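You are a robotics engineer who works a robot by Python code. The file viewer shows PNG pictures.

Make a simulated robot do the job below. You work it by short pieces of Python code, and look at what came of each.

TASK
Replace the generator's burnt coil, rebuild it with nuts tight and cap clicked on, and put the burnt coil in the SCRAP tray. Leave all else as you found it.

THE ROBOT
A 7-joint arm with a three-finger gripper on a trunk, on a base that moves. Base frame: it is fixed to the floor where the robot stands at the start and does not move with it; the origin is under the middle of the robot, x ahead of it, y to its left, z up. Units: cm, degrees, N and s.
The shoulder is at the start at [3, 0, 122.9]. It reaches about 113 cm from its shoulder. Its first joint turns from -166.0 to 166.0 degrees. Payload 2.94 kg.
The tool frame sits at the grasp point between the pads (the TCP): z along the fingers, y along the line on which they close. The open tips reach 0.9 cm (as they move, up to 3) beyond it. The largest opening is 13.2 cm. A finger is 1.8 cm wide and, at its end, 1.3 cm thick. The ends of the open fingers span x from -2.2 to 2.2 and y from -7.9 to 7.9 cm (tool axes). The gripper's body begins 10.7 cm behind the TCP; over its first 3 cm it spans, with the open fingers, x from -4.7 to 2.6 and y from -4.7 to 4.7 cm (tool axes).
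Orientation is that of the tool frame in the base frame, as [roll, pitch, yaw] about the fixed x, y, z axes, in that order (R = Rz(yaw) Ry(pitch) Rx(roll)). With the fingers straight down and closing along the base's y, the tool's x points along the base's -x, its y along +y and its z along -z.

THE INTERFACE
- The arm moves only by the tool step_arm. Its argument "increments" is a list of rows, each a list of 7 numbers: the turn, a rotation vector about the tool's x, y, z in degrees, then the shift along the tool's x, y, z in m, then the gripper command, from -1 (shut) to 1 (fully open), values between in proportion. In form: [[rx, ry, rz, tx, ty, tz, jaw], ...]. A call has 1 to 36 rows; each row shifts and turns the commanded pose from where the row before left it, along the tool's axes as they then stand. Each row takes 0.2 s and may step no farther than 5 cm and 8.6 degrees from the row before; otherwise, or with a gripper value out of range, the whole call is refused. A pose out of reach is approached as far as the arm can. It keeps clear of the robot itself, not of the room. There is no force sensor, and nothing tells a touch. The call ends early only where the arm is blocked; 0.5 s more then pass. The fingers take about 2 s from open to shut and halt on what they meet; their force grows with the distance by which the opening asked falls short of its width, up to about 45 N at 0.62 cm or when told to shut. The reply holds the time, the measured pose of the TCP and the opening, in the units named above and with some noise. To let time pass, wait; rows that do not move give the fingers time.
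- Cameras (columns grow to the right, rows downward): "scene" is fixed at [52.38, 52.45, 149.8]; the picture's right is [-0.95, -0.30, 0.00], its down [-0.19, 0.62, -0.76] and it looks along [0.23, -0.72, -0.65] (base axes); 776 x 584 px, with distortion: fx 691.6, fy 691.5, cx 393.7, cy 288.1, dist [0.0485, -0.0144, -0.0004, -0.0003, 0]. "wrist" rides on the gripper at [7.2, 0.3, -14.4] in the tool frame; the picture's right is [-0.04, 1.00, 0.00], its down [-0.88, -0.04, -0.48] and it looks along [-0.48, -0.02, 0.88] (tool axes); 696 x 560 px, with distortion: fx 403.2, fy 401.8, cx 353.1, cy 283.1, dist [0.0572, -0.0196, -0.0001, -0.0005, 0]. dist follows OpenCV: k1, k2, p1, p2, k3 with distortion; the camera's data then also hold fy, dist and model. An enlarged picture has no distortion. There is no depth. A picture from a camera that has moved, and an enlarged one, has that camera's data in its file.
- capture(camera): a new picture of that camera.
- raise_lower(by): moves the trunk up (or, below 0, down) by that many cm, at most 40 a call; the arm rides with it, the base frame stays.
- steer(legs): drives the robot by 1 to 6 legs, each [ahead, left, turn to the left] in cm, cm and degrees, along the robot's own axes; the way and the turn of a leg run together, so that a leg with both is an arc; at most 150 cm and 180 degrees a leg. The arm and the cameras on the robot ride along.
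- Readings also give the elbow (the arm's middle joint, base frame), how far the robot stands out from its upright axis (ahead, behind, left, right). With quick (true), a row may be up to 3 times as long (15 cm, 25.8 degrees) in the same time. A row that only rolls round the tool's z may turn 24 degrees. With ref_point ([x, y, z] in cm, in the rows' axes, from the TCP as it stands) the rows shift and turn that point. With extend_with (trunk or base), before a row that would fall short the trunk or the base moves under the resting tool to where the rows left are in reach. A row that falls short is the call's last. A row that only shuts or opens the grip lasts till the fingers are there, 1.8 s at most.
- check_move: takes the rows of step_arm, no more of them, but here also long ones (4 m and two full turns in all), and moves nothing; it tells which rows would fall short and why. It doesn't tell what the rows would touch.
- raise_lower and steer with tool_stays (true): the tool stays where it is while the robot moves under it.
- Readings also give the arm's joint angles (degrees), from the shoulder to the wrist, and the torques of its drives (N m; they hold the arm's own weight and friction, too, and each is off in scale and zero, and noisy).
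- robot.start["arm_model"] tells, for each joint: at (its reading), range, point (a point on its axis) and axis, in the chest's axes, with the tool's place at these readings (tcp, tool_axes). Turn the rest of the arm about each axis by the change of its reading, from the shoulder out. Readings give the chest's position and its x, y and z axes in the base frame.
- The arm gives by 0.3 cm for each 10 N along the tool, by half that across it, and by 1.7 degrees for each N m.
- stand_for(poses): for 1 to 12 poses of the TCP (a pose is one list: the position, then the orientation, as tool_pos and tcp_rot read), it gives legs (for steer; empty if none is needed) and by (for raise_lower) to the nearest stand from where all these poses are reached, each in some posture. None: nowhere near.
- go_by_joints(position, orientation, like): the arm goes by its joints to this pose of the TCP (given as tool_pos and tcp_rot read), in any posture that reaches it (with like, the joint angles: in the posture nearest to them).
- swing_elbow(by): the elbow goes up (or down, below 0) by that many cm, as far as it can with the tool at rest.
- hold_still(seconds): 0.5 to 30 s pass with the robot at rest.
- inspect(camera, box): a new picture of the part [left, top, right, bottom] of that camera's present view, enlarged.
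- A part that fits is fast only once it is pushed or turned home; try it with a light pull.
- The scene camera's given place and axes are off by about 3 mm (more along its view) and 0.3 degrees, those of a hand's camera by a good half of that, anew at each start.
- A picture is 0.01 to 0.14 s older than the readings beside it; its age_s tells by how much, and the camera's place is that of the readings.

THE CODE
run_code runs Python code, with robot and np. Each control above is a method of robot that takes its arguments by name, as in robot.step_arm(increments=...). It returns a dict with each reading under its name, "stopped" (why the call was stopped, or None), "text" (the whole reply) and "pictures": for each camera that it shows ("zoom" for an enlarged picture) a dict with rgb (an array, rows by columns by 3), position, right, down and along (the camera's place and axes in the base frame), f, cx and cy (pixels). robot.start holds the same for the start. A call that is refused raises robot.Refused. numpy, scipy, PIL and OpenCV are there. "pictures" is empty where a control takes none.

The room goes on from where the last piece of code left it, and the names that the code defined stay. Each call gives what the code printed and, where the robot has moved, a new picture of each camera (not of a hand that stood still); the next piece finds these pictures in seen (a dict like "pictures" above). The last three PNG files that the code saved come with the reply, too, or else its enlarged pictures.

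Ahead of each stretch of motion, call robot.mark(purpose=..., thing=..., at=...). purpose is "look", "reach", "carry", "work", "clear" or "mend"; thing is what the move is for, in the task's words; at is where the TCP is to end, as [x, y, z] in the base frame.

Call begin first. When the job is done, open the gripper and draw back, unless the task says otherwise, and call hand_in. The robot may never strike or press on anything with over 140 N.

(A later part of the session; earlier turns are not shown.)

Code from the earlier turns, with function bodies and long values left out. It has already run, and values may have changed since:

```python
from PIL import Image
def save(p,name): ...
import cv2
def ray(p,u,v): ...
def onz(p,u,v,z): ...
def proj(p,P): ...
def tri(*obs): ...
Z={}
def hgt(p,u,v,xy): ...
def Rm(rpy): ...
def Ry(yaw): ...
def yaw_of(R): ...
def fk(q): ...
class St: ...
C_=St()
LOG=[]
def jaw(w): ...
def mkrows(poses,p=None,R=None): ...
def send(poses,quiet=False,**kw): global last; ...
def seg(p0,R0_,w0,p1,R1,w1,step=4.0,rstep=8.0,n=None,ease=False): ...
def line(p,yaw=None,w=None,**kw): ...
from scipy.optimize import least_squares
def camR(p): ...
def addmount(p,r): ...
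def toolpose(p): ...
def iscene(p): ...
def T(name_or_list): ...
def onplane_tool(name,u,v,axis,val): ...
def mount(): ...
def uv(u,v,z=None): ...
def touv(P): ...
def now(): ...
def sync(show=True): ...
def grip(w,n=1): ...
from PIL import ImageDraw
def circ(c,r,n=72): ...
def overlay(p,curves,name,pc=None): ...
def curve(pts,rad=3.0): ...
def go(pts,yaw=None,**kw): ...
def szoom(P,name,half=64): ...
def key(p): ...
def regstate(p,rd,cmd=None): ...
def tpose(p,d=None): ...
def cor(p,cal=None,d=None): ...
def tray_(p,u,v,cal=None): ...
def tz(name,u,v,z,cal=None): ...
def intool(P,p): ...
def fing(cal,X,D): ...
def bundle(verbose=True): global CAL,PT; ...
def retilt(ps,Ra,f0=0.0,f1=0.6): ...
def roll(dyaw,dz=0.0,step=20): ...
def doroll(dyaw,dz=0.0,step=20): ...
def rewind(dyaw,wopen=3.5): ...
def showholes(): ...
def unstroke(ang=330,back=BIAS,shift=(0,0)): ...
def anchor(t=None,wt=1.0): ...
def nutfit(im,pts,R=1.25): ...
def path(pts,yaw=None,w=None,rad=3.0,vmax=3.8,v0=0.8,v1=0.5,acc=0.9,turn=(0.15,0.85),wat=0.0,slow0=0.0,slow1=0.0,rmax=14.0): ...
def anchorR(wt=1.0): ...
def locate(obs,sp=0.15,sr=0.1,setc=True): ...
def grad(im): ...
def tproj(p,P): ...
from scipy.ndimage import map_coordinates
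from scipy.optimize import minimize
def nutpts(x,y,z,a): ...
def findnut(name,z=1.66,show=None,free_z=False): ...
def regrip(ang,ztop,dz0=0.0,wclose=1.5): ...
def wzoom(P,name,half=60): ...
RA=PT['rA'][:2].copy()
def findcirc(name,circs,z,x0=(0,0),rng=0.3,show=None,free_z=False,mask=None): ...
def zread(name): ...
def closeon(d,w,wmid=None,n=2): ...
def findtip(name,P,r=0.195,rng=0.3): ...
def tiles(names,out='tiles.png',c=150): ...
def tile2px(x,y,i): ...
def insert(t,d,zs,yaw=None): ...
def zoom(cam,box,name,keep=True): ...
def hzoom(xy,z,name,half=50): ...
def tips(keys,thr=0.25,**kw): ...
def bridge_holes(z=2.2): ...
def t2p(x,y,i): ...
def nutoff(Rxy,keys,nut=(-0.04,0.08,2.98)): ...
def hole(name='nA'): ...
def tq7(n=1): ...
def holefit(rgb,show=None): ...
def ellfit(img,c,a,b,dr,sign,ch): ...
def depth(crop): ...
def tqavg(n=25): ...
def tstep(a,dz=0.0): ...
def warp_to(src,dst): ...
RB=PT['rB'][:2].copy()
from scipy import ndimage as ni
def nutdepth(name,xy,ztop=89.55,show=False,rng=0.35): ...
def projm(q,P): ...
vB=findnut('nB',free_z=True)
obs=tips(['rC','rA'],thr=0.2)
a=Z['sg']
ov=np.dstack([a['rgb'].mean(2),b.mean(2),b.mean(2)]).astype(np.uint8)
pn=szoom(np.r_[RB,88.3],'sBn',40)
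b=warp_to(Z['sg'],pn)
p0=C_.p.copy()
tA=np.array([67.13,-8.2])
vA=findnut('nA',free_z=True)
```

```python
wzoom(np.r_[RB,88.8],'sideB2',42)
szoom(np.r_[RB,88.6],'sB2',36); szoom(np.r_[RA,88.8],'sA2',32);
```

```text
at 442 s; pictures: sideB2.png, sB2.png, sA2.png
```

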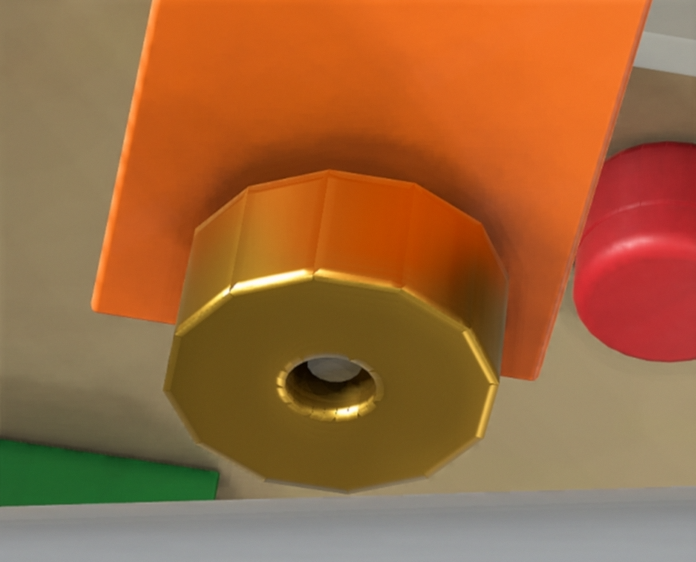

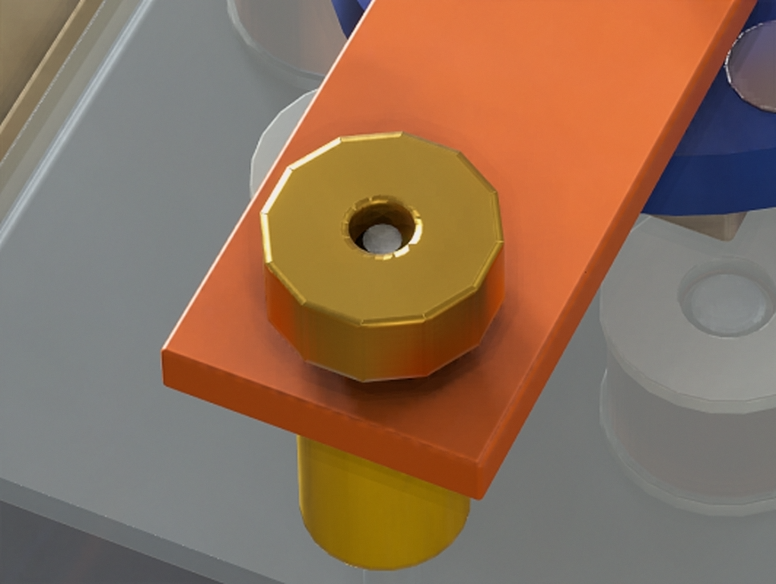

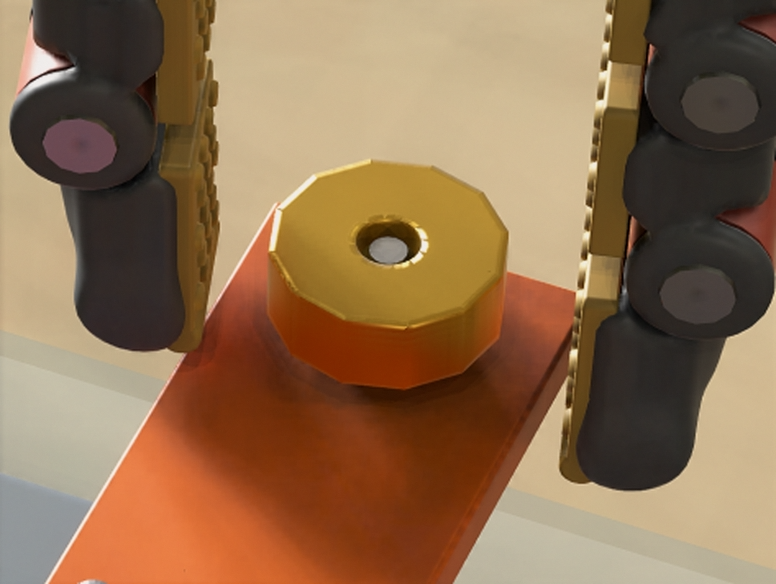

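```python
def ray_z(q,u,v,z):
    d=np.array(q['along'])+(u-q['cx'])/q['f']*np.array(q['right'])+(v-q['cy'])/q['f']*np.array(q['down']); return q['position']+d*(z-q['position'][2])/d[2]
def nutfit(name,px,z0):
    p=Z[name]; q=cor(p); G=cv2.GaussianBlur(grad(p['rgb']),(0,0),1.0); c=ray_z(q,*px,z0)
    cam=q['position'][:2]-c[:2]; cam/=np.linalg.norm(cam)
    def pts(x,y,a):
        k=np.radians(a+15+30*np.arange(13)); V=np.c_[1.25*np.cos(k),1.25*np.sin(k)]
        E=np.concatenate([V[i]+(V[i+1]-V[i])*np.linspace(0.1,0.9,8)[:,None] for i in range(12)])
        far=E[E@cam<-0.2]; near=E[E@cam>0.2]
        return np.r_[np.c_[far+[x,y],np.full(len(far),z0-0.04)],np.c_[near+[x,y],np.full(len(near),z0-0.9)]]
    def sc(v):
        u=projm(q,pts(v[0],v[1],v[2]*20)); return -np.sqrt(map_coordinates(G,[u[:,1],u[:,0]],order=1)+1e-9).mean()
    b=min((sc([c[0]+x,c[1]+y,a/20]),c[0]+x,c[1]+y,a/20) for x in np.arange(-.06,.061,.015) for y in np.arange(-.06,.061,.015) for a in range(0,30,3))
    x0=np.array(b[1:]); v=minimize(sc,x0,method='Nelder-Mead',options=dict(initial_simplex=np.r_[[x0],x0+0.01*np.eye(3)],xatol=1e-4,fatol=1e-6)).x
    im=Image.fromarray(p['rgb']).copy(); D=ImageDraw.Draw(im)
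    for u,w in projm(q,pts(v[0],v[1],v[2]*20)): D.point([u,w],fill=(0,0,255))
    return q,v[:2],(v[2]*20)%30,c,im
def edgepts(name,a,b,n=12):
    rgb=Z[name]['rgb'].astype(float); ch=ni.gaussian_filter(rgb[...,0]-rgb[...,1],0.7); out=[]
    for s in np.linspace(0,1,n):
        u,v=np.array(a)*(1-s)+np.array(b)*s; vv=v+np.arange(-5,5.01,0.1)
        g=np.abs(np.gradient(map_coordinates(ch,[vv,np.full(len(vv),u)],order=3))); out.append((u,vv[np.argmax(g)]))
    return np.array(out)
U2=np.r_[(RB-RA)/np.linalg.norm(RB-RA)]
z0=89.55; res={}; ims=[]
cfg={'B':[('sideB2',(330,382),'top',[((100,312),(165,322)),((508,376),(528,380))]),('sB2',(382,225),'bot',[((172,389),(290,432))])],
     'A':[('nA',(343,422),'bot',[((205,169),(290,188)),((425,219),(548,247))]),('sA2',(389,243),'top',[((517,274),(568,289))])]}
for k,views in cfg.items():
    dat=[]
    for name,px,kind,segs in views:
        q,c,a,c0,im=nutfit(name,px,z0); E=np.concatenate([edgepts(name,*s) for s in segs]); D=ImageDraw.Draw(im)
        for u,w in E: D.point([u,w],fill=(0,255,0))
        ims.append(np.array(im.resize((696,540)))); dat.append((q,c,E,kind,c0[:2])); print(k,name,c,c0[:2],'angle',round(a,1))
    for ref in (1,4):
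      for th in (0.6,):
        def f(x):
            o=[]
            for d_ in dat:
                q,c,E,kind=d_[:4]; c=d_[ref]
                zz=z0-x[0]-(th if kind=='bot' else 0)
                o+= [abs((ray_z(q,u,v,zz)[:2]-c)@U2)-x[1] for u,v in E]
            return o
        s=least_squares(f,[1.3,1.5]); print(k,'ref',ref,'thick',th,'nut top above bridge top %.3f end %.3f'%tuple(s.x),'rms %.3f'%np.std(s.fun))
Image.fromarray(np.vstack([np.hstack(ims[:2]),np.hstack(ims[2:])])).save('cmp2.png')
```

```text
B sideB2 [68.8  7.4] [68.81  7.34] angle 24.3
B sB2 [68.81  7.18] [68.81  7.18] angle 24.0
B ref 1 thick 0.6 nut top above bridge top 1.311 end 1.391 rms 0.013
B ref 4 thick 0.6 nut top above bridge top 1.283 end 1.409 rms 0.013
A nA [67.18 -8.14] [67.18 -8.16] angle 9.3
A sA2 [67.14 -8.22] [67.12 -8.18] angle 12.1
A ref 1 thick 0.6 nut top above bridge top 1.336 end 1.371 rms 0.005
A ref 4 thick 0.6 nut top above bridge top 1.292 end 1.358 rms 0.005
at 442 s; pictures: cmp2.png
```

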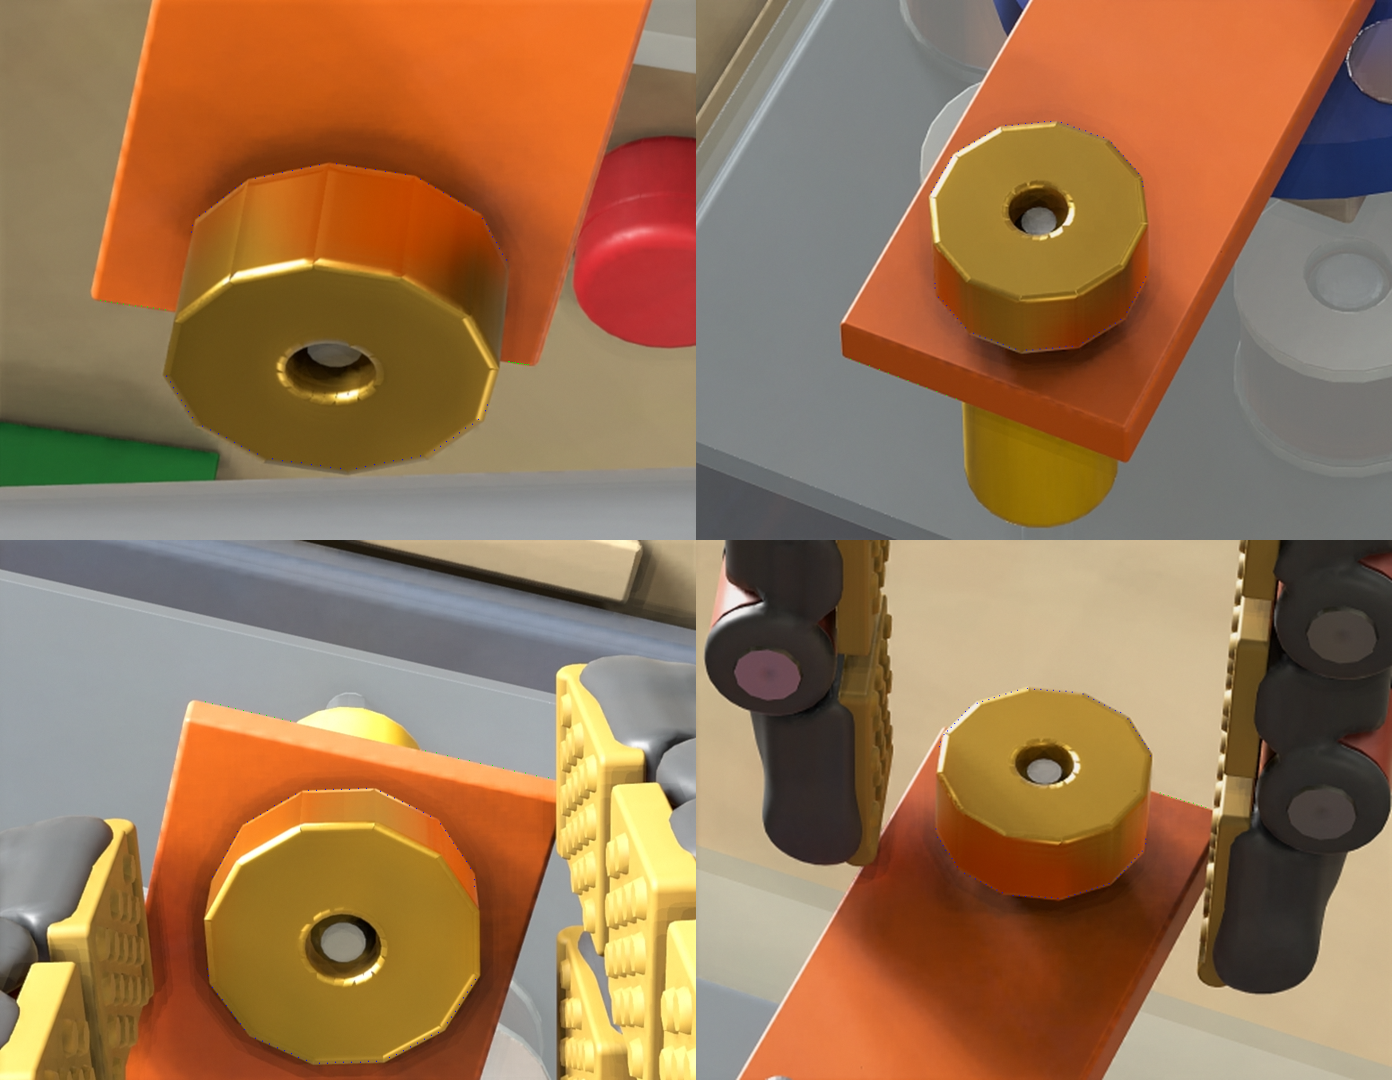

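```python
robot.mark(purpose='mend',thing='right nut',at=[67.2,-8.15,91.25])
r=closeon([-0.09,-0.10,-0.03],1.5,3.0)
zoom('wrist',[280,170,420,283],'_h'); print(findnut('_h',free_z=True))
o=tstep(12,0.0)
```

```text
t 443.4 pos [67.2, -8.12, 91.18] err [-0.01 -0.03 -0.1 ] rerr [ 0.2   0.03 -0.1 ] yaw 99.7 w 2.31 
   q [11.1, 9.3, 43.9, 105.9, 0.6, 20.7, -111.3] tq [-0.2, -23.92, -19.26, -6.67, 0.2, -0.17, -0.03] trunk -29.3 
(array([-0.03,  0.03,  1.7 , -1.16]), np.float64(0.4752921462059021))
yaw 111.8 lag 0.00 tq7 -0.05 w 2.31 nut [-0.03  0.03  1.7  -0.96] depth [-0.44  4.5 ] pos [67.19, -8.12, 91.18] tq [1.32, -24.07, -19.29, -7.37, 0.08, -0.43, -0.05]
at 444 s; pictures: scene, wrist, 838_zoom.png, 840_zoom.png
```

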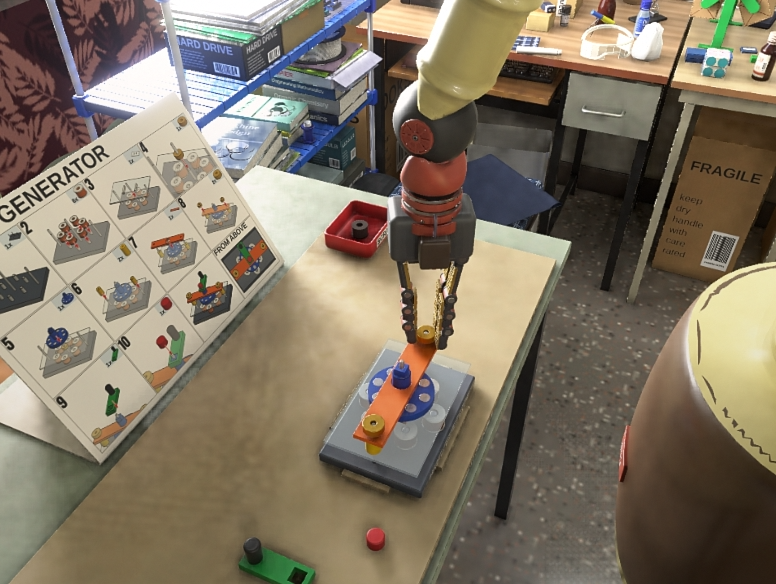

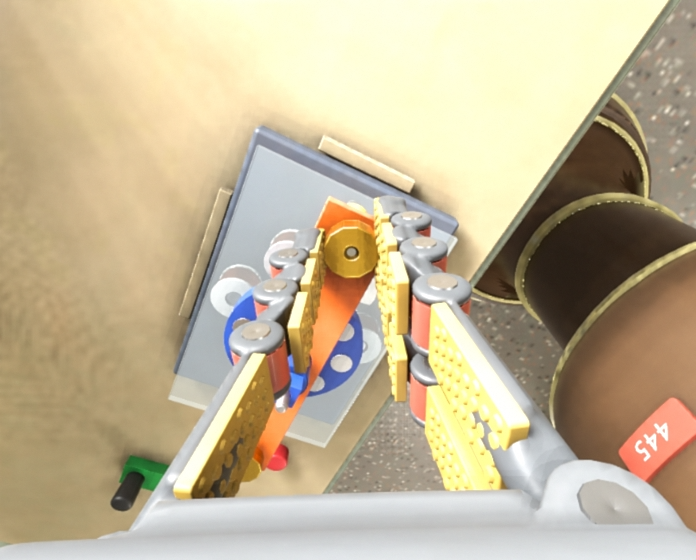

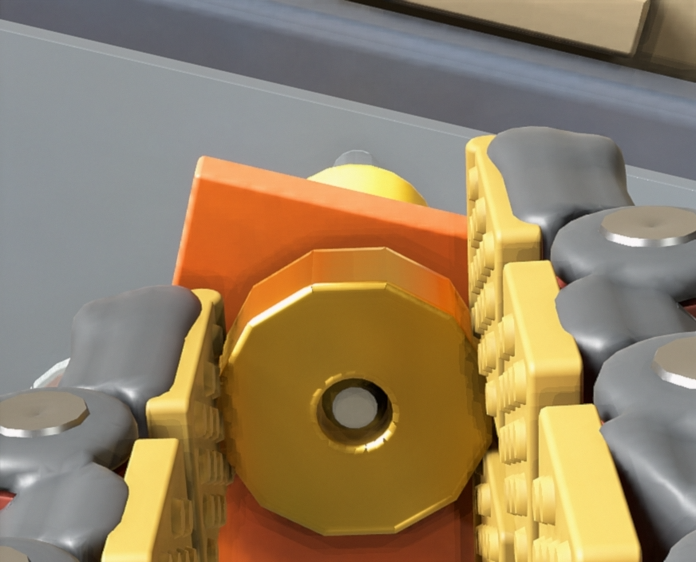

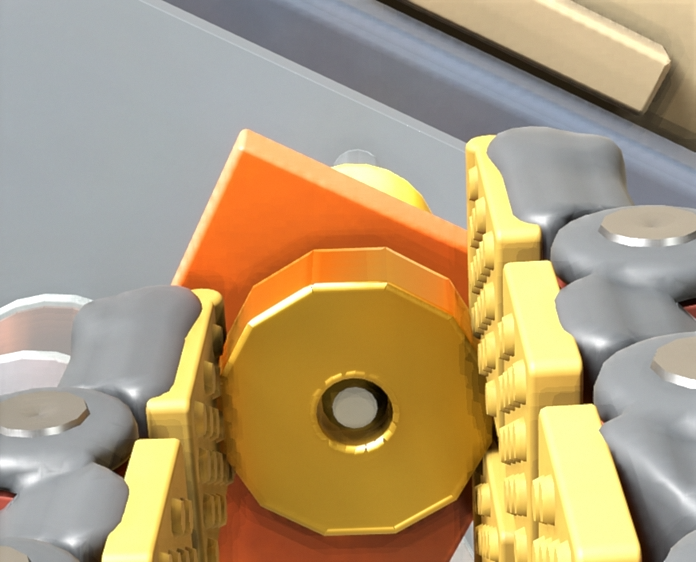

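```python
print({k:(np.round(v,2).tolist(),np.round(touv(v),2).tolist()) for k,v in PT.items()})
for i,(p,R_,r) in enumerate(LOG):
    if p[2]<89.5 and abs(touv(p)[0])<8 and abs(touv(p)[1])<7: print(i,r['clock'],np.round(touv(p),2),r['tool_pos'],r['gripper_width'])
ims=[np.array(Image.fromarray(Z[k]['rgb']).resize((464,360))) for k in ['sbc','sc0','sc1','sc2','sc3','sc4']]
Image.fromarray(np.vstack([np.hstack(ims[:3]),np.hstack(ims[3:])])).save('cmp2.png')
```

```text
{'nutA': ([67.16, -8.28, 89.52], [-7.77, 0.03, 89.52]), 'nutB': ([68.85, 7.19, 89.57], [7.78, 0.02, 89.57]), 'br1': ([65.25, -9.41, 88.27], [-9.11, -1.74, 88.27]), 'br2': ([67.26, 8.73, 88.25], [9.14, -1.74, 88.25]), 'br3': ([70.81, 8.37, 88.17], [9.18, 1.83, 88.17]), 'br4': ([68.78, -9.86, 88.15], [-9.17, 1.82, 88.15]), 'cr1': ([66.68, -1.67, 91.01], [-1.26, -1.17, 91.01]), 'cr2': ([66.99, 0.85, 91.08], [1.27, -1.14, 91.08]), 'cr3': ([74.32, 0.04, 90.5], [1.28, 6.24, 90.5]), 'burnt': ([63.81, -0.07, 84.62], [0.02, -4.2, 84.62]), 'spare': ([66.5, -23.49, 83.02], [-22.97, 1.04, 83.02]), 'm1': ([65.05, -0.22, 86.89], [0.0, -2.95, 86.89]), 'm2': ([65.65, -2.42, 86.91], [-2.11, -2.11, 86.91]), 'm3': ([66.1, 1.79, 86.91], [2.12, -2.12, 86.91]), 'matc': ([53.81, -39.11, 80.93], [-39.89, -9.86, 80.93]), 'pl1': ([61.3, -8.97, 85.09], [-9.1, -5.71, 85.09]), 'pl2': ([63.28, 9.19, 85.06], [9.16, -5.74, 85.06]), 'cap': ([68.01, -0.55, 92.35], [-0.0, 0.03, 92.35]), 'tipS': ([66.73, -2.68, 98.58], [-2.26, -1.01, 98.58]), 'j4': ([66.07, 3.19, 101.36], [3.5, -2.31, 101.36]), 'j3': ([66.06, 3.22, 104.02], [3.53, -2.33, 104.02]), 'j4s': ([66.46, -3.94, 101.34], [-3.54, -1.14, 101.34]), 'k1': ([66.74, -1.71, 91.18], [-1.29, -1.1, 91.18]), 'k2': ([67.0, 0.86, 91.26], [1.29, -1.13, 91.26]), 'k3': ([74.31, 0.06, 90.04], [1.3, 6.23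, 90.04]), 'axtip': ([68.02, -0.57, 91.75], [-0.02, 0.04, 91.75]), 'h1': ([67.28, -1.25, 91.13], [-0.78, -0.62, 91.13]), 'h2': ([67.43, 0.31, 91.2], [0.79, -0.64, 91.2]), 'h3': ([68.97, 0.13, 90.92], [0.78, 0.9, 90.92]), 'tipD': ([71.85, 7.09, 90.96], [8.01, 3.0, 90.96]), 'rA': ([67.17, -8.24, 89.43], [-7.74, 0.03, 89.43]), 'rC': ([67.99, -0.52, 91.83], [0.03, 0.0, 91.83]), 'rB': ([68.8, 7.24, 89.45], [7.83, -0.04, 89.45]), 'b1': ([65.23, -9.4, 88.25], [-9.1, -1.76, 88.25]), 'nutA2': ([67.17, -8.26, 89.55], [-7.75, 0.03, 89.55]), 'peg': ([63.81, -0.1, 84.56], [-0.01, -4.2, 84.56]), 'peg2': ([65.49, -3.9, 84.58], [-3.61, -2.11, 84.58])}
71 155.2 [ 7.83 -0.04 88.55] [68.68, 7.23, 88.54] 3.39
72 156.6 [ 7.81  0.1  88.55] [68.95, 7.3, 88.5] 1.66
76 165.0 [-7.74  0.03 88.55] [67.17, -8.35, 88.55] 3.41
77 166.5 [-7.66  0.04 88.55] [67.16, -8.15, 88.56] 1.62
85 188.6 [ 0.03  0.   89.3 ] [67.93, -0.4, 89.19] 3.56
86 189.4 [ 0.03  0.04 87.82] [68.06, -0.39, 87.89] 3.56
87 191.4 [ 0.04 -0.01 87.82] [68.12, -0.54, 87.96] 2.04
92 203.8 [ 0.05  0.   87.62] [68.05, -0.54, 87.62] 7.55
93 204.9 [ 0.05  0.   87.62] [68.08, -0.41, 87.66] 6.56
94 206.0 [ 0.05  0.   89.22] [68.05, -0.52, 89.16] 6.56
98 216.0 [ 0.02 -4.69 88.  ] [63.43, -0.11, 87.85] 3.31
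99 217.7 [ 0.01 -4.24 85.55] [63.82, -0.07, 85.56] 3.31
100 218.9 [ 0.03 -4.18 85.55] [63.91, -0.02, 85.62] 2.63
105 235.6 [-0.01 -4.15 87.95] [63.93, -0.21, 87.98] 2.65
106 237.6 [ 0.04 -4.16 85.46] [63.87, -0.01, 85.58] 2.65
107 238.5 [ 0.04 -4.21 85.56] [63.7, 0.02, 85.5] 3.24
112 252.5 [ 0.04 -0.01 87.72] [68.1, -0.48, 87.79] 6.56
113 252.9 [ 0.03  0.03 87.74] [68.1, -0.51, 87.74] 6.56
114 253.6 [ 0.03  0.03 87.74] [67.99, -0.51, 87.7] 7.59
119 267.3 [ 0.07  0.05 87.85] [68.11, -0.32, 87.93] 2.03
120 268.3 [ 0.05  0.04 87.88] [68.09, -0.36, 87.88] 3.87
131 294.2 [-7.76  0.11 88.5 ] [67.24, -8.34, 88.54] 1.64
132 295.2 [-7.76  0.11 88.5 ] [67.26, -8.35, 88.5] 3.45
137 306.8 [ 7.77  0.02 88.55] [68.87, 7.28, 88.66] 1.62
138 307.8 [ 7.77  0.02 88.55] [68.88, 7.29, 88.63] 3.62
at 444 s; pictures: cmp2.png
```

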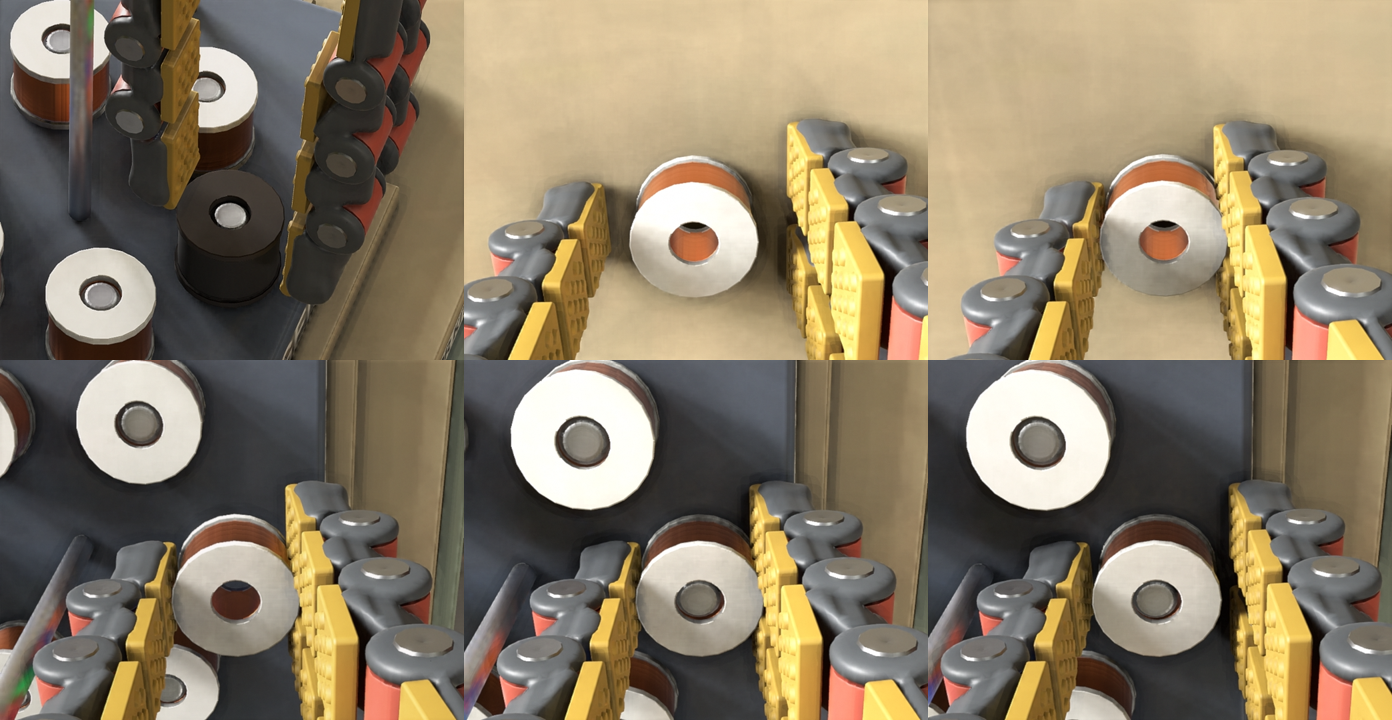

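```python
def shift(a,b,box):
    l,t,r_,bt=box; A=cv2.GaussianBlur(a.astype(np.float32),(0,0),1.0); B=cv2.GaussianBlur(b.astype(np.float32),(0,0),1.0)
    ys,xs=np.mgrid[t:bt,l:r_]; a0=A[t:bt,l:r_]
    def f(d):
        b0=np.stack([map_coordinates(B[...,c],[ys+d[1],xs+d[0]],order=1) for c in range(3)],-1)
        g=(a0*b0).sum((0,1))/(b0*b0).sum((0,1)); return (a0-b0*g).ravel()
    return least_squares(f,[0.1,0.1],diff_step=None,x_scale=1.0,loss='soft_l1',f_scale=5,jac='3-point').x.round(2)
BOX={'nutB':(330,185,440,270),'bridge L':(150,325,215,410),'bridge R':(440,440,520,505),'spacer':(295,510,475,580),'coil':(670,250,775,345),'rotor':(650,150,775,225),'plate':(0,470,200,580)}
def cmpB(ref='sB2'):
    p=szoom(np.r_[RB,88.6],'_sB3',36)
    for k,b in BOX.items(): print(k,shift(Z[ref]['rgb'],p['rgb'],b),end='; ')
    print()
cmpB()
```

```text
nutB [-0.04 -0.03]; bridge L [-0.   -0.05]; bridge R [-0.13  0.01]; spacer [-0.15 -0.09]; coil [ 0.1  -0.14]; rotor [-0.01  0.01]; plate [0.28 0.12];
at 444 s; pictures: 842_zoom.png
```

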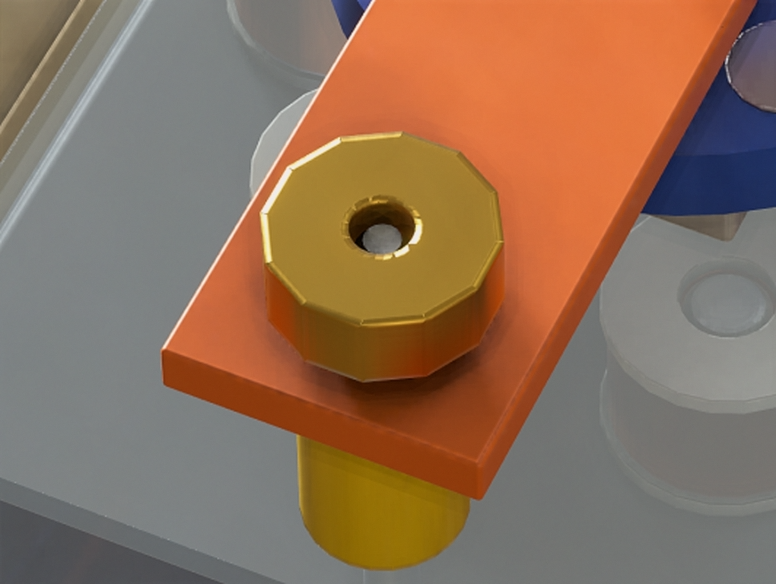

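```python
o=tstep(46,0.013)
cmpB()
print('A depth',nutdepth('_h',RA)[0])
```

```text
yaw 157.8 lag 0.00 tq7 -0.13 w 2.31 nut [ 0.01  0.04  1.61 -0.46] depth [-0.    5.01] pos [67.16, -8.26, 91.27] tq [0.44, -24.14, -20.38, -8.32, 0.06, -0.84, -0.13]
nutB [-0.06 -0.04]; bridge L [-0.04 -0.07]; bridge R [-0.21  0.09]; spacer [-0.24 -0.08]; coil [ 0.03 -0.19]; rotor [-0.    0.04]; plate [0.33 0.2 ]; 
A depth 0.11199999999999989
at 445 s; pictures: scene, wrist, 844_zoom.png, 845_zoom.png
```

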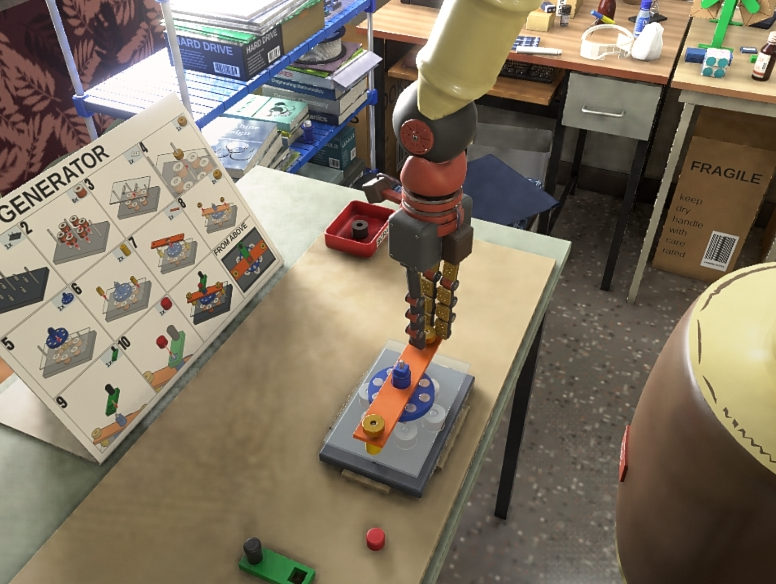

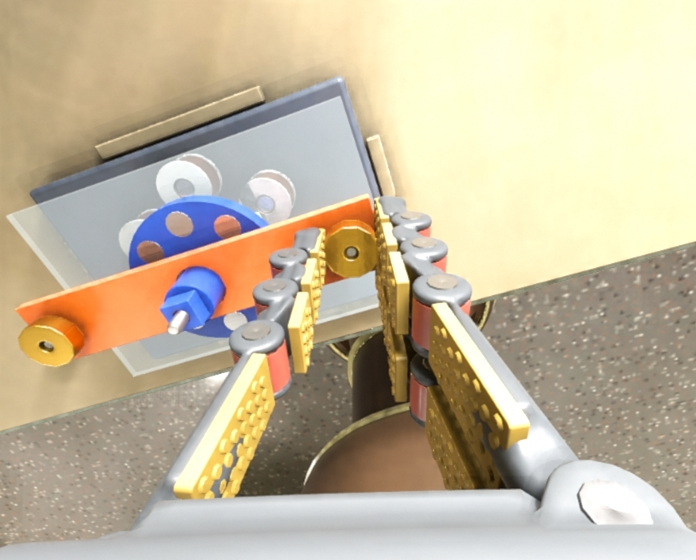

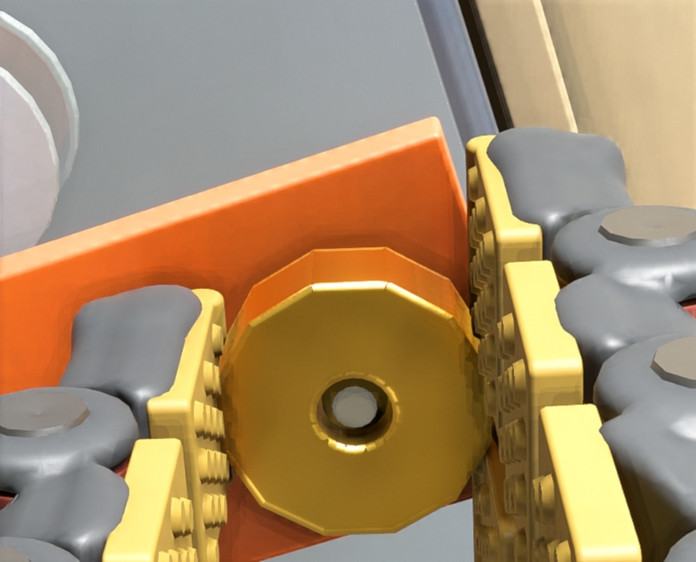

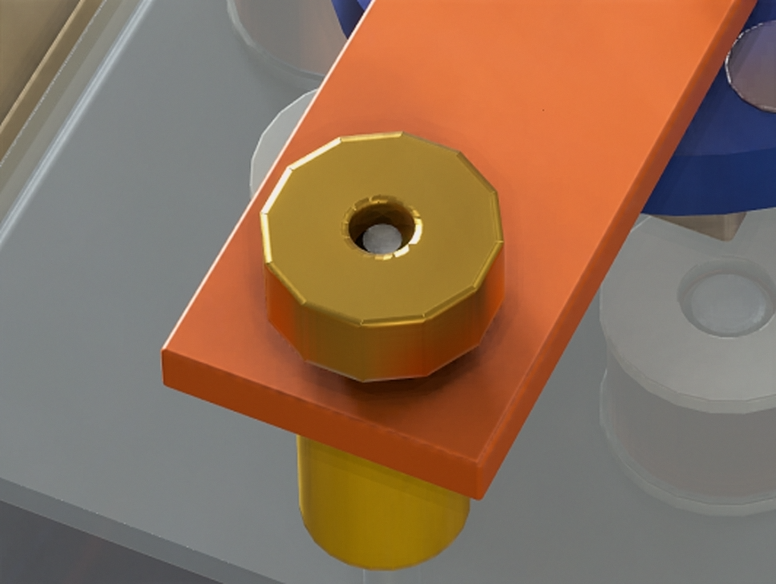

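```python
names=['g1','g2','sb','sg','s5','s9']
ims=[]
for k in names:
    a=warp_to(Z[k],Z['sA2'])[150:420,180:640]; b=warp_to(Z[k],Z['sB2'])[180:520,130:590]
    im=Image.fromarray(np.vstack([a,b])); ImageDraw.Draw(im).text((5,5),k,fill=(0,0,255)); ims.append(np.array(im))
Image.fromarray(np.vstack([np.hstack(ims[:3]),np.hstack(ims[3:])])).save('cmp2.png')
```

```text
at 445 s; pictures: cmp2.png
```

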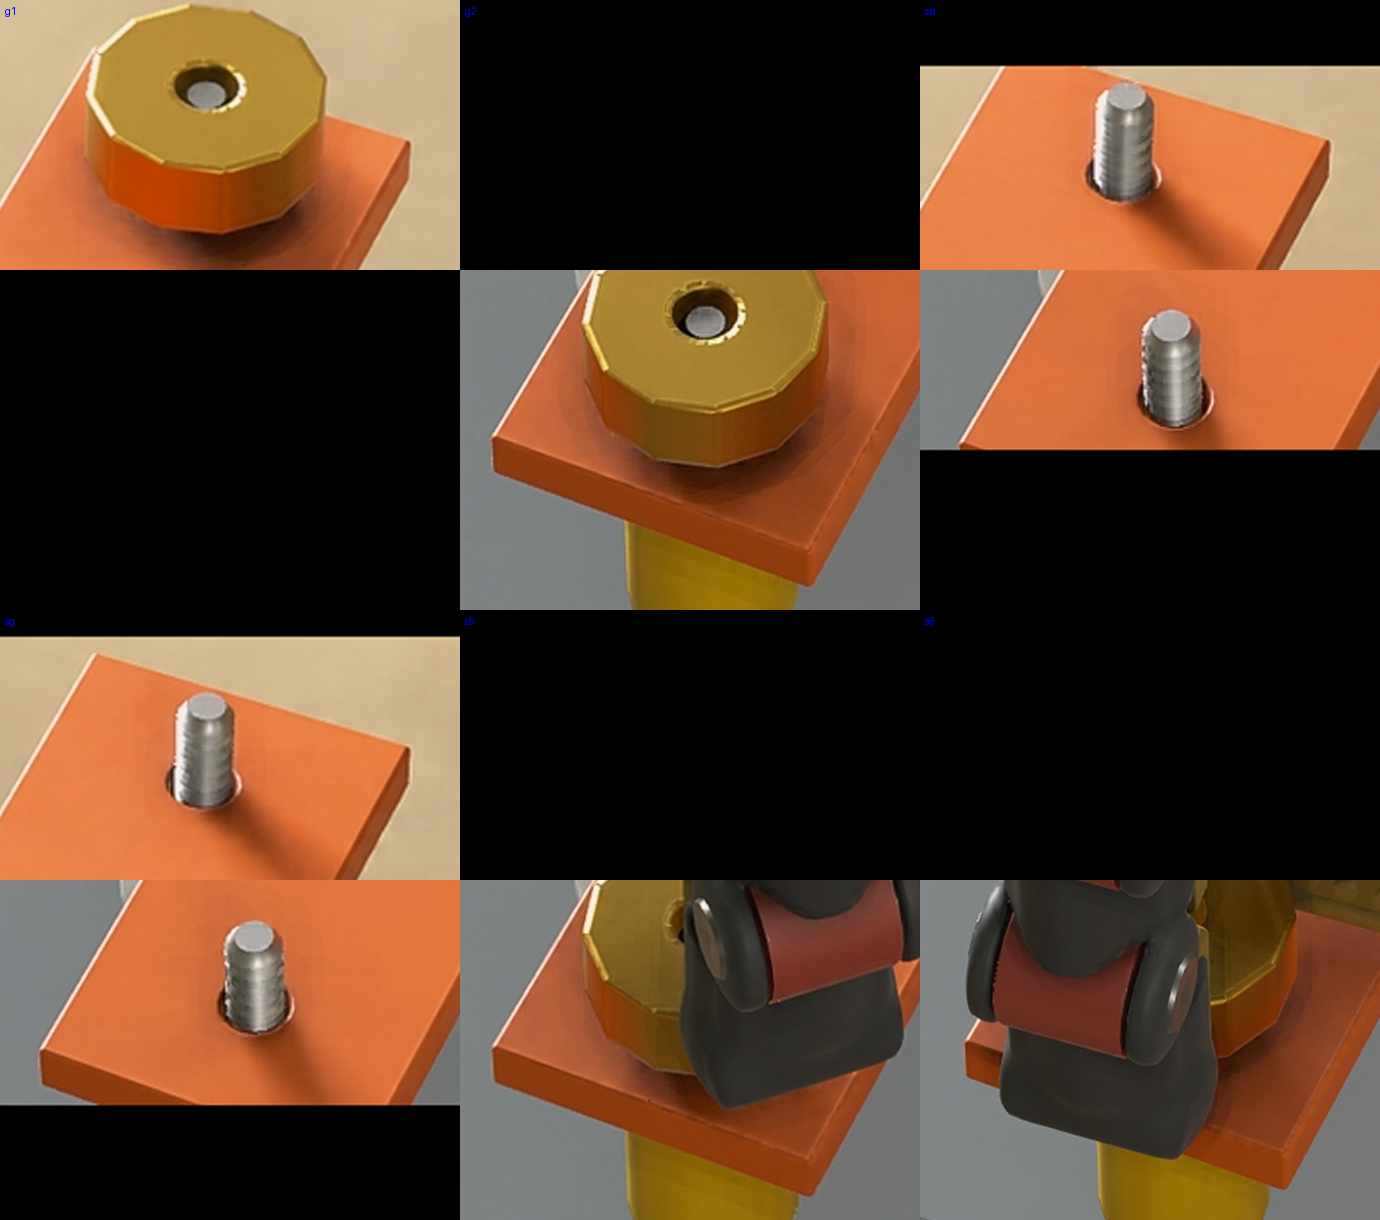

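```python
def tipfit(rgb,q,px,z):
    G=cv2.GaussianBlur(grad(rgb),(0,0),0.8); th=np.radians(np.arange(0,360,8)); e=np.c_[np.cos(th),np.sin(th),0*th]*0.195
    c=ray_z(q,*px,z)
    def sc(v):
        u=projm(q,np.r_[v,z]+e); return -np.sqrt(map_coordinates(G,[u[:,1],u[:,0]],order=1)+1e-9).mean()
    b=min((sc(c[:2]+[x,y]),c[0]+x,c[1]+y) for x in np.arange(-.03,.031,.01) for y in np.arange(-.03,.031,.01)); x0=np.array(b[1:])
    return minimize(sc,x0,method='Nelder-Mead',options=dict(initial_simplex=np.r_[[x0],x0+0.005*np.eye(2)],xatol=1e-4,fatol=1e-7)).x
def edge2(rgb,a,b,n=12,w=7):
    rgb=rgb.astype(float); ch=ni.gaussian_filter(rgb[...,0]-rgb[...,1],0.7); out=[]
    for s in np.linspace(0,1,n):
        u,v=np.array(a)*(1-s)+np.array(b)*s; vv=v+np.arange(-w,w+.01,0.1)
        g=np.abs(np.gradient(map_coordinates(ch,[vv,np.full(len(vv),u)],order=3))); out.append((u,vv[np.argmax(g)]))
    return np.array(out)
qA=cor(Z['sA2']); qB=cor(Z['sB2'])
for lab,ka,kb,pa,pb in [('orig','g1','g2',(387,245),(376,231)),('new, no nuts','sg','sg',(387,246),(384,237)),('now','sA2','sB2',(388,250),(382,239))]:
    a=warp_to(Z[ka],Z['sA2']); b=warp_to(Z[kb],Z['sB2'])
    ta=tipfit(a,qA,pa,89.44); tb=tipfit(b,qB,pb,89.44)
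    Ea=edge2(a,(517,271),(568,286)); Eb=edge2(b,(176,388),(205,398),w=5)
    ea=np.mean([-(ray_z(qA,u,v,88.25)[:2]-ta)@U2 for u,v in Ea]); eb=np.mean([(ray_z(qB,u,v,87.65)[:2]-tb)@U2 for u,v in Eb])
    print(lab,'tips',ta.round(3),tb.round(3),'dist %.3f'%np.linalg.norm(tb-ta),'eA %.3f eB %.3f sum %.3f'%(ea,eb,ea+eb),'bridge len %.3f'%(ea+eb+(tb-ta)@U2))
```

```text
orig tips [67.17 -8.25] [68.88  7.2 ] dist 15.542 eA 1.377 eB 1.333 sum 2.711 bridge len 18.252
new, no nuts tips [67.17 -8.24] [68.78  7.23] dist 15.555 eA 1.436 eB 1.310 sum 2.745 bridge len 18.300
now tips [67.13 -8.18] [68.78  7.28] dist 15.548 eA 1.361 eB 1.307 sum 2.668 bridge len 18.216
at 445 s; pictures: none, as the robot has not moved
```

```python
robot.mark(purpose='mend',thing='right nut',at=[67.2,-8.2,91.25])
regrip(-120,89.55)
cmpB()
o=tstep(60,0.017); cmpB(); print('A depth',nutdepth('_h',RA)[0])
```

```text
regrip: nut in tool [-0.01  0.08  1.66  0.08] zr 1.68 zf 1.65 score 0.48
nutB [-0.12 -0.05]; bridge L [-0.07 -0.1 ]; bridge R [-0.25  0.05]; spacer [-0.25 -0.1 ]; coil [ 0.07 -0.23]; rotor [-0.06  0.03]; plate [0.34 0.21]; 
yaw 97.8 lag 0.00 tq7 -0.04 w 2.34 nut [-0.08  0.03  1.66 -0.5 ] depth [-0.56  6.27] pos [67.28, -8.31, 91.24] tq [-0.11, -24.5, -19.18, -6.43, 0.28, -0.22, -0.04]
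nutB [-0.19 -0.02]; bridge L [-0.11 -0.04]; bridge R [-0.31  0.11]; spacer [-0.44  1.4 ]; coil [-0.16 -0.22]; rotor [-0.57  0.98]; plate [0.   1.63]; 
A depth 0.13199999999999987
at 450 s; pictures: scene, wrist, no.png
```

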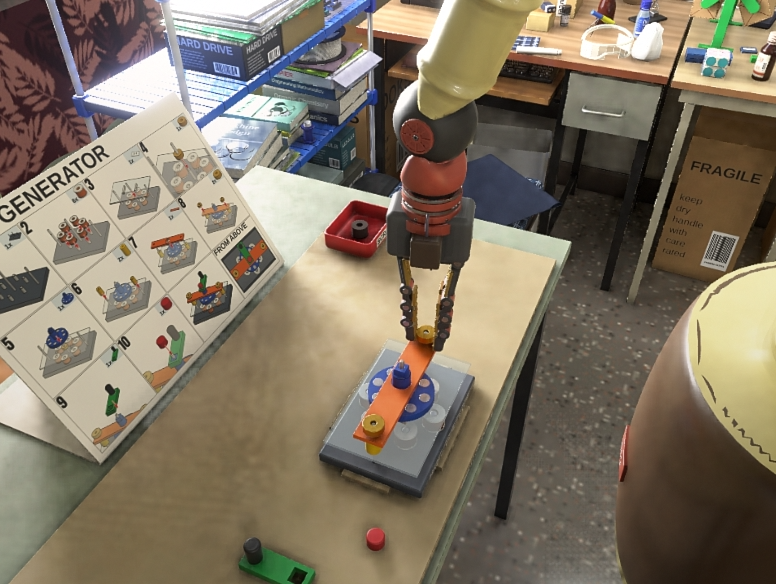

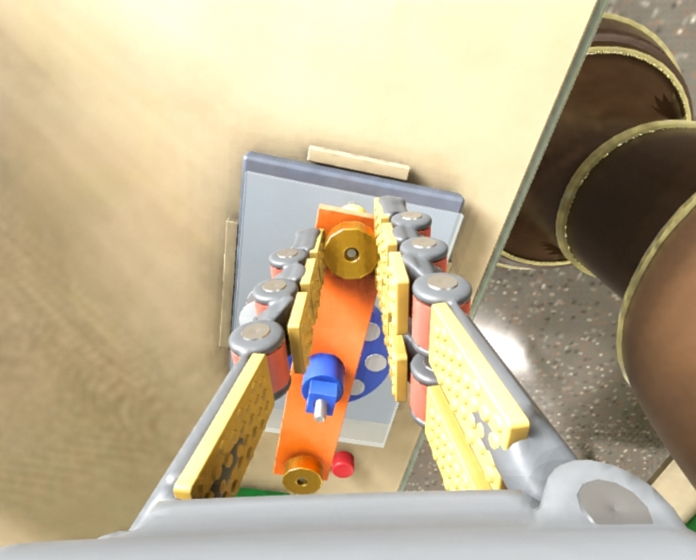

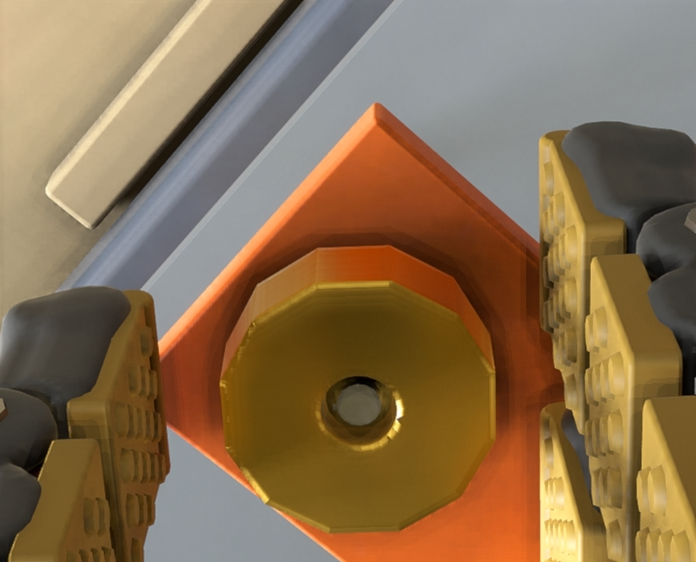

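```python
o=tstep(45,0.012); cmpB(); print('A depth',nutdepth('_h',RA)[0])
Image.fromarray(np.hstack([Z['sB2']['rgb'],Z['_sB3']['rgb']])).save('cmp2.png')
```

```text
yaw 142.8 lag 0.30 tq7 -0.11 w 2.34 nut [-0.06  0.05  1.6   2.41] depth [-0.24  6.33] pos [67.17, -8.19, 91.24] tq [1.06, -24.37, -19.35, -6.6, -0.13, -0.48, -0.11]
nutB [-0.22  0.01]; bridge L [-0.14 -0.01]; bridge R [-0.3   0.15]; spacer [-0.51  2.  ]; coil [-0.67  0.79]; rotor [-0.76  1.3 ]; plate [0.   2.35]; 
A depth 0.14199999999999988
at 451 s; pictures: scene, wrist, cmp2.png
```

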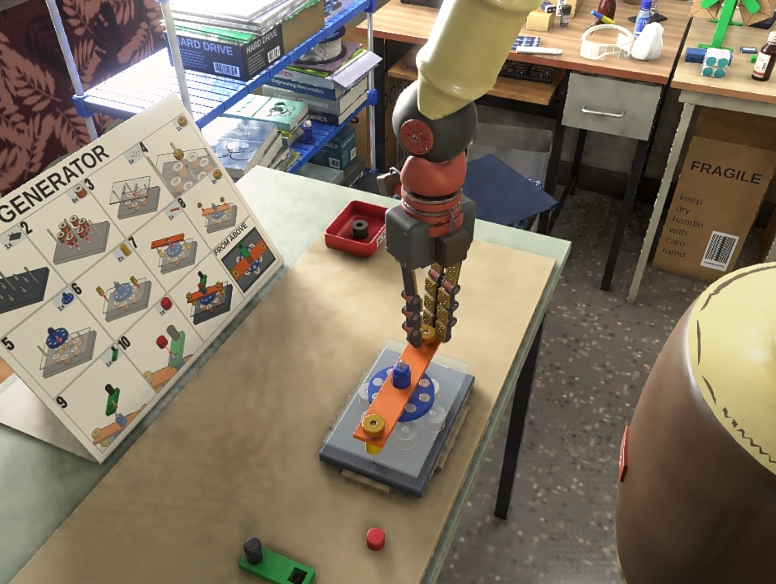

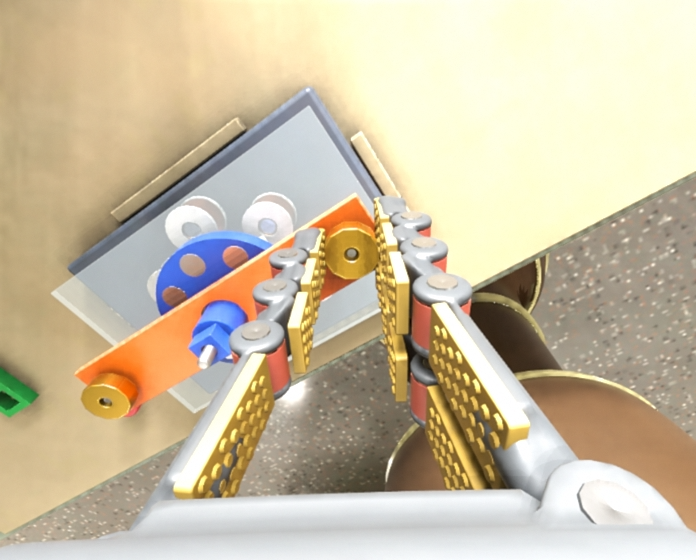

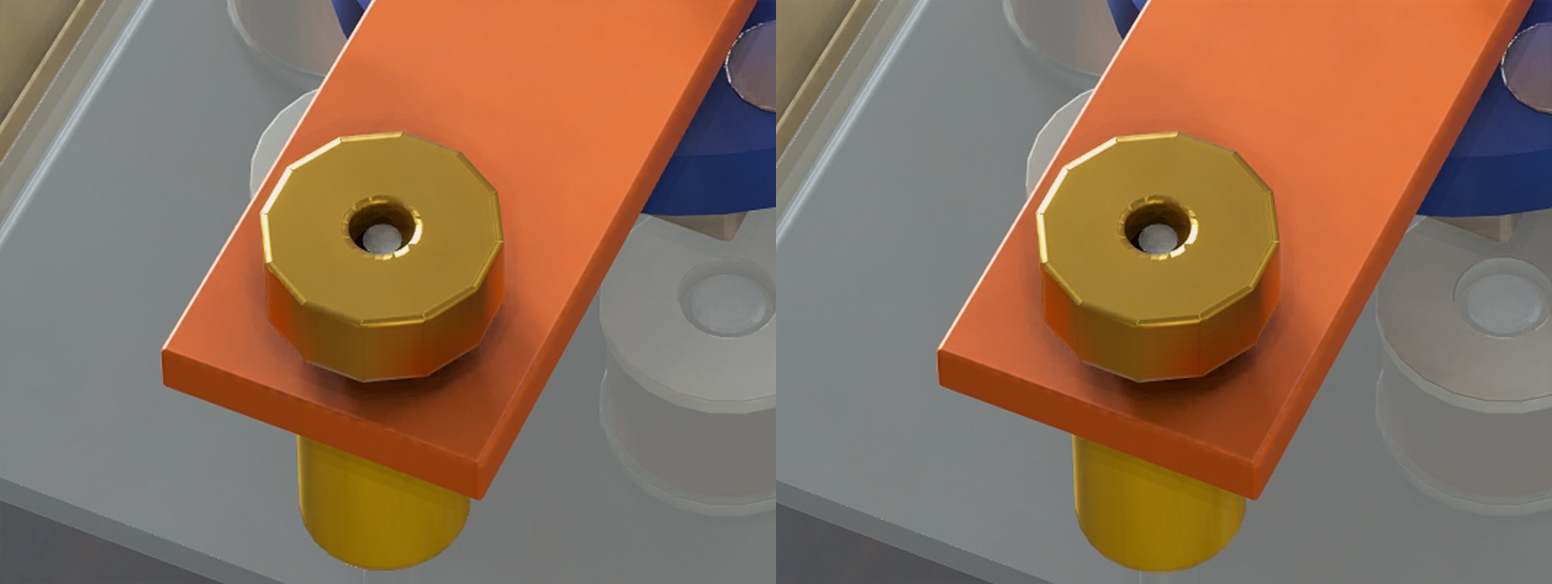

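```python
robot.mark(purpose='mend',thing='left nut',at=[68.8,7.28,91.3])
r=grip(3.8,2)
zoom('wrist',[280,170,420,283],'_h'); vA=findnut('_h',free_z=True)[0]; yA=C_.yaw-vA[3]; print('A flats',yA,vA)
anchor()
p0=C_.p.copy(); tB=np.array([68.8,7.26])
r=go([[p0[0],p0[1],97.0],[tB[0],tB[1],97.0],[tB[0],tB[1],91.3]],yaw=114.3,rad=3.5,turn=(0.15,0.85),rmax=8.4,slow1=0.5)
zoom('wrist',[280,170,420,283],'nB'); vB=findnut('nB',free_z=True)[0]; print(vB,'depth',nutdepth('nB',RB)[0])
```

```text
t 451.7 pos [67.31, -8.25, 91.28] err [ 0.18 -0.05  0.02] rerr [-0.   0.  -0.3] yaw 142.5 w 3.8 
   q [11.0, 9.4, 43.7, 105.9, 0.1, 20.9, -153.8] tq [-0.31, -23.14, -18.01, -5.63, 0.29, 0.03, -0.07] trunk -29.3 
A flats 142.67288171737445 [-0.14  0.04  1.72  0.13]
anchor [ 0.2  -0.03  0.04] -> [67.33 -8.23 91.3 ]
t 454.6 pos [68.72, 7.34, 91.19] err [-0.08  0.08 -0.11] rerr [-0.08  0.18  0.1 ] yaw 114.4 w 3.8 
   q [-9.6, 10.6, 43.1, 104.2, -0.4, 21.9, -104.6] tq [0.01, -24.13, -18.52, -5.61, 0.27, -0.03, -0.04] trunk -29.3 
[-0.01 -0.12  1.63  0.22] depth 0.16199999999999987
at 455 s; pictures: scene, wrist, nB.png
```

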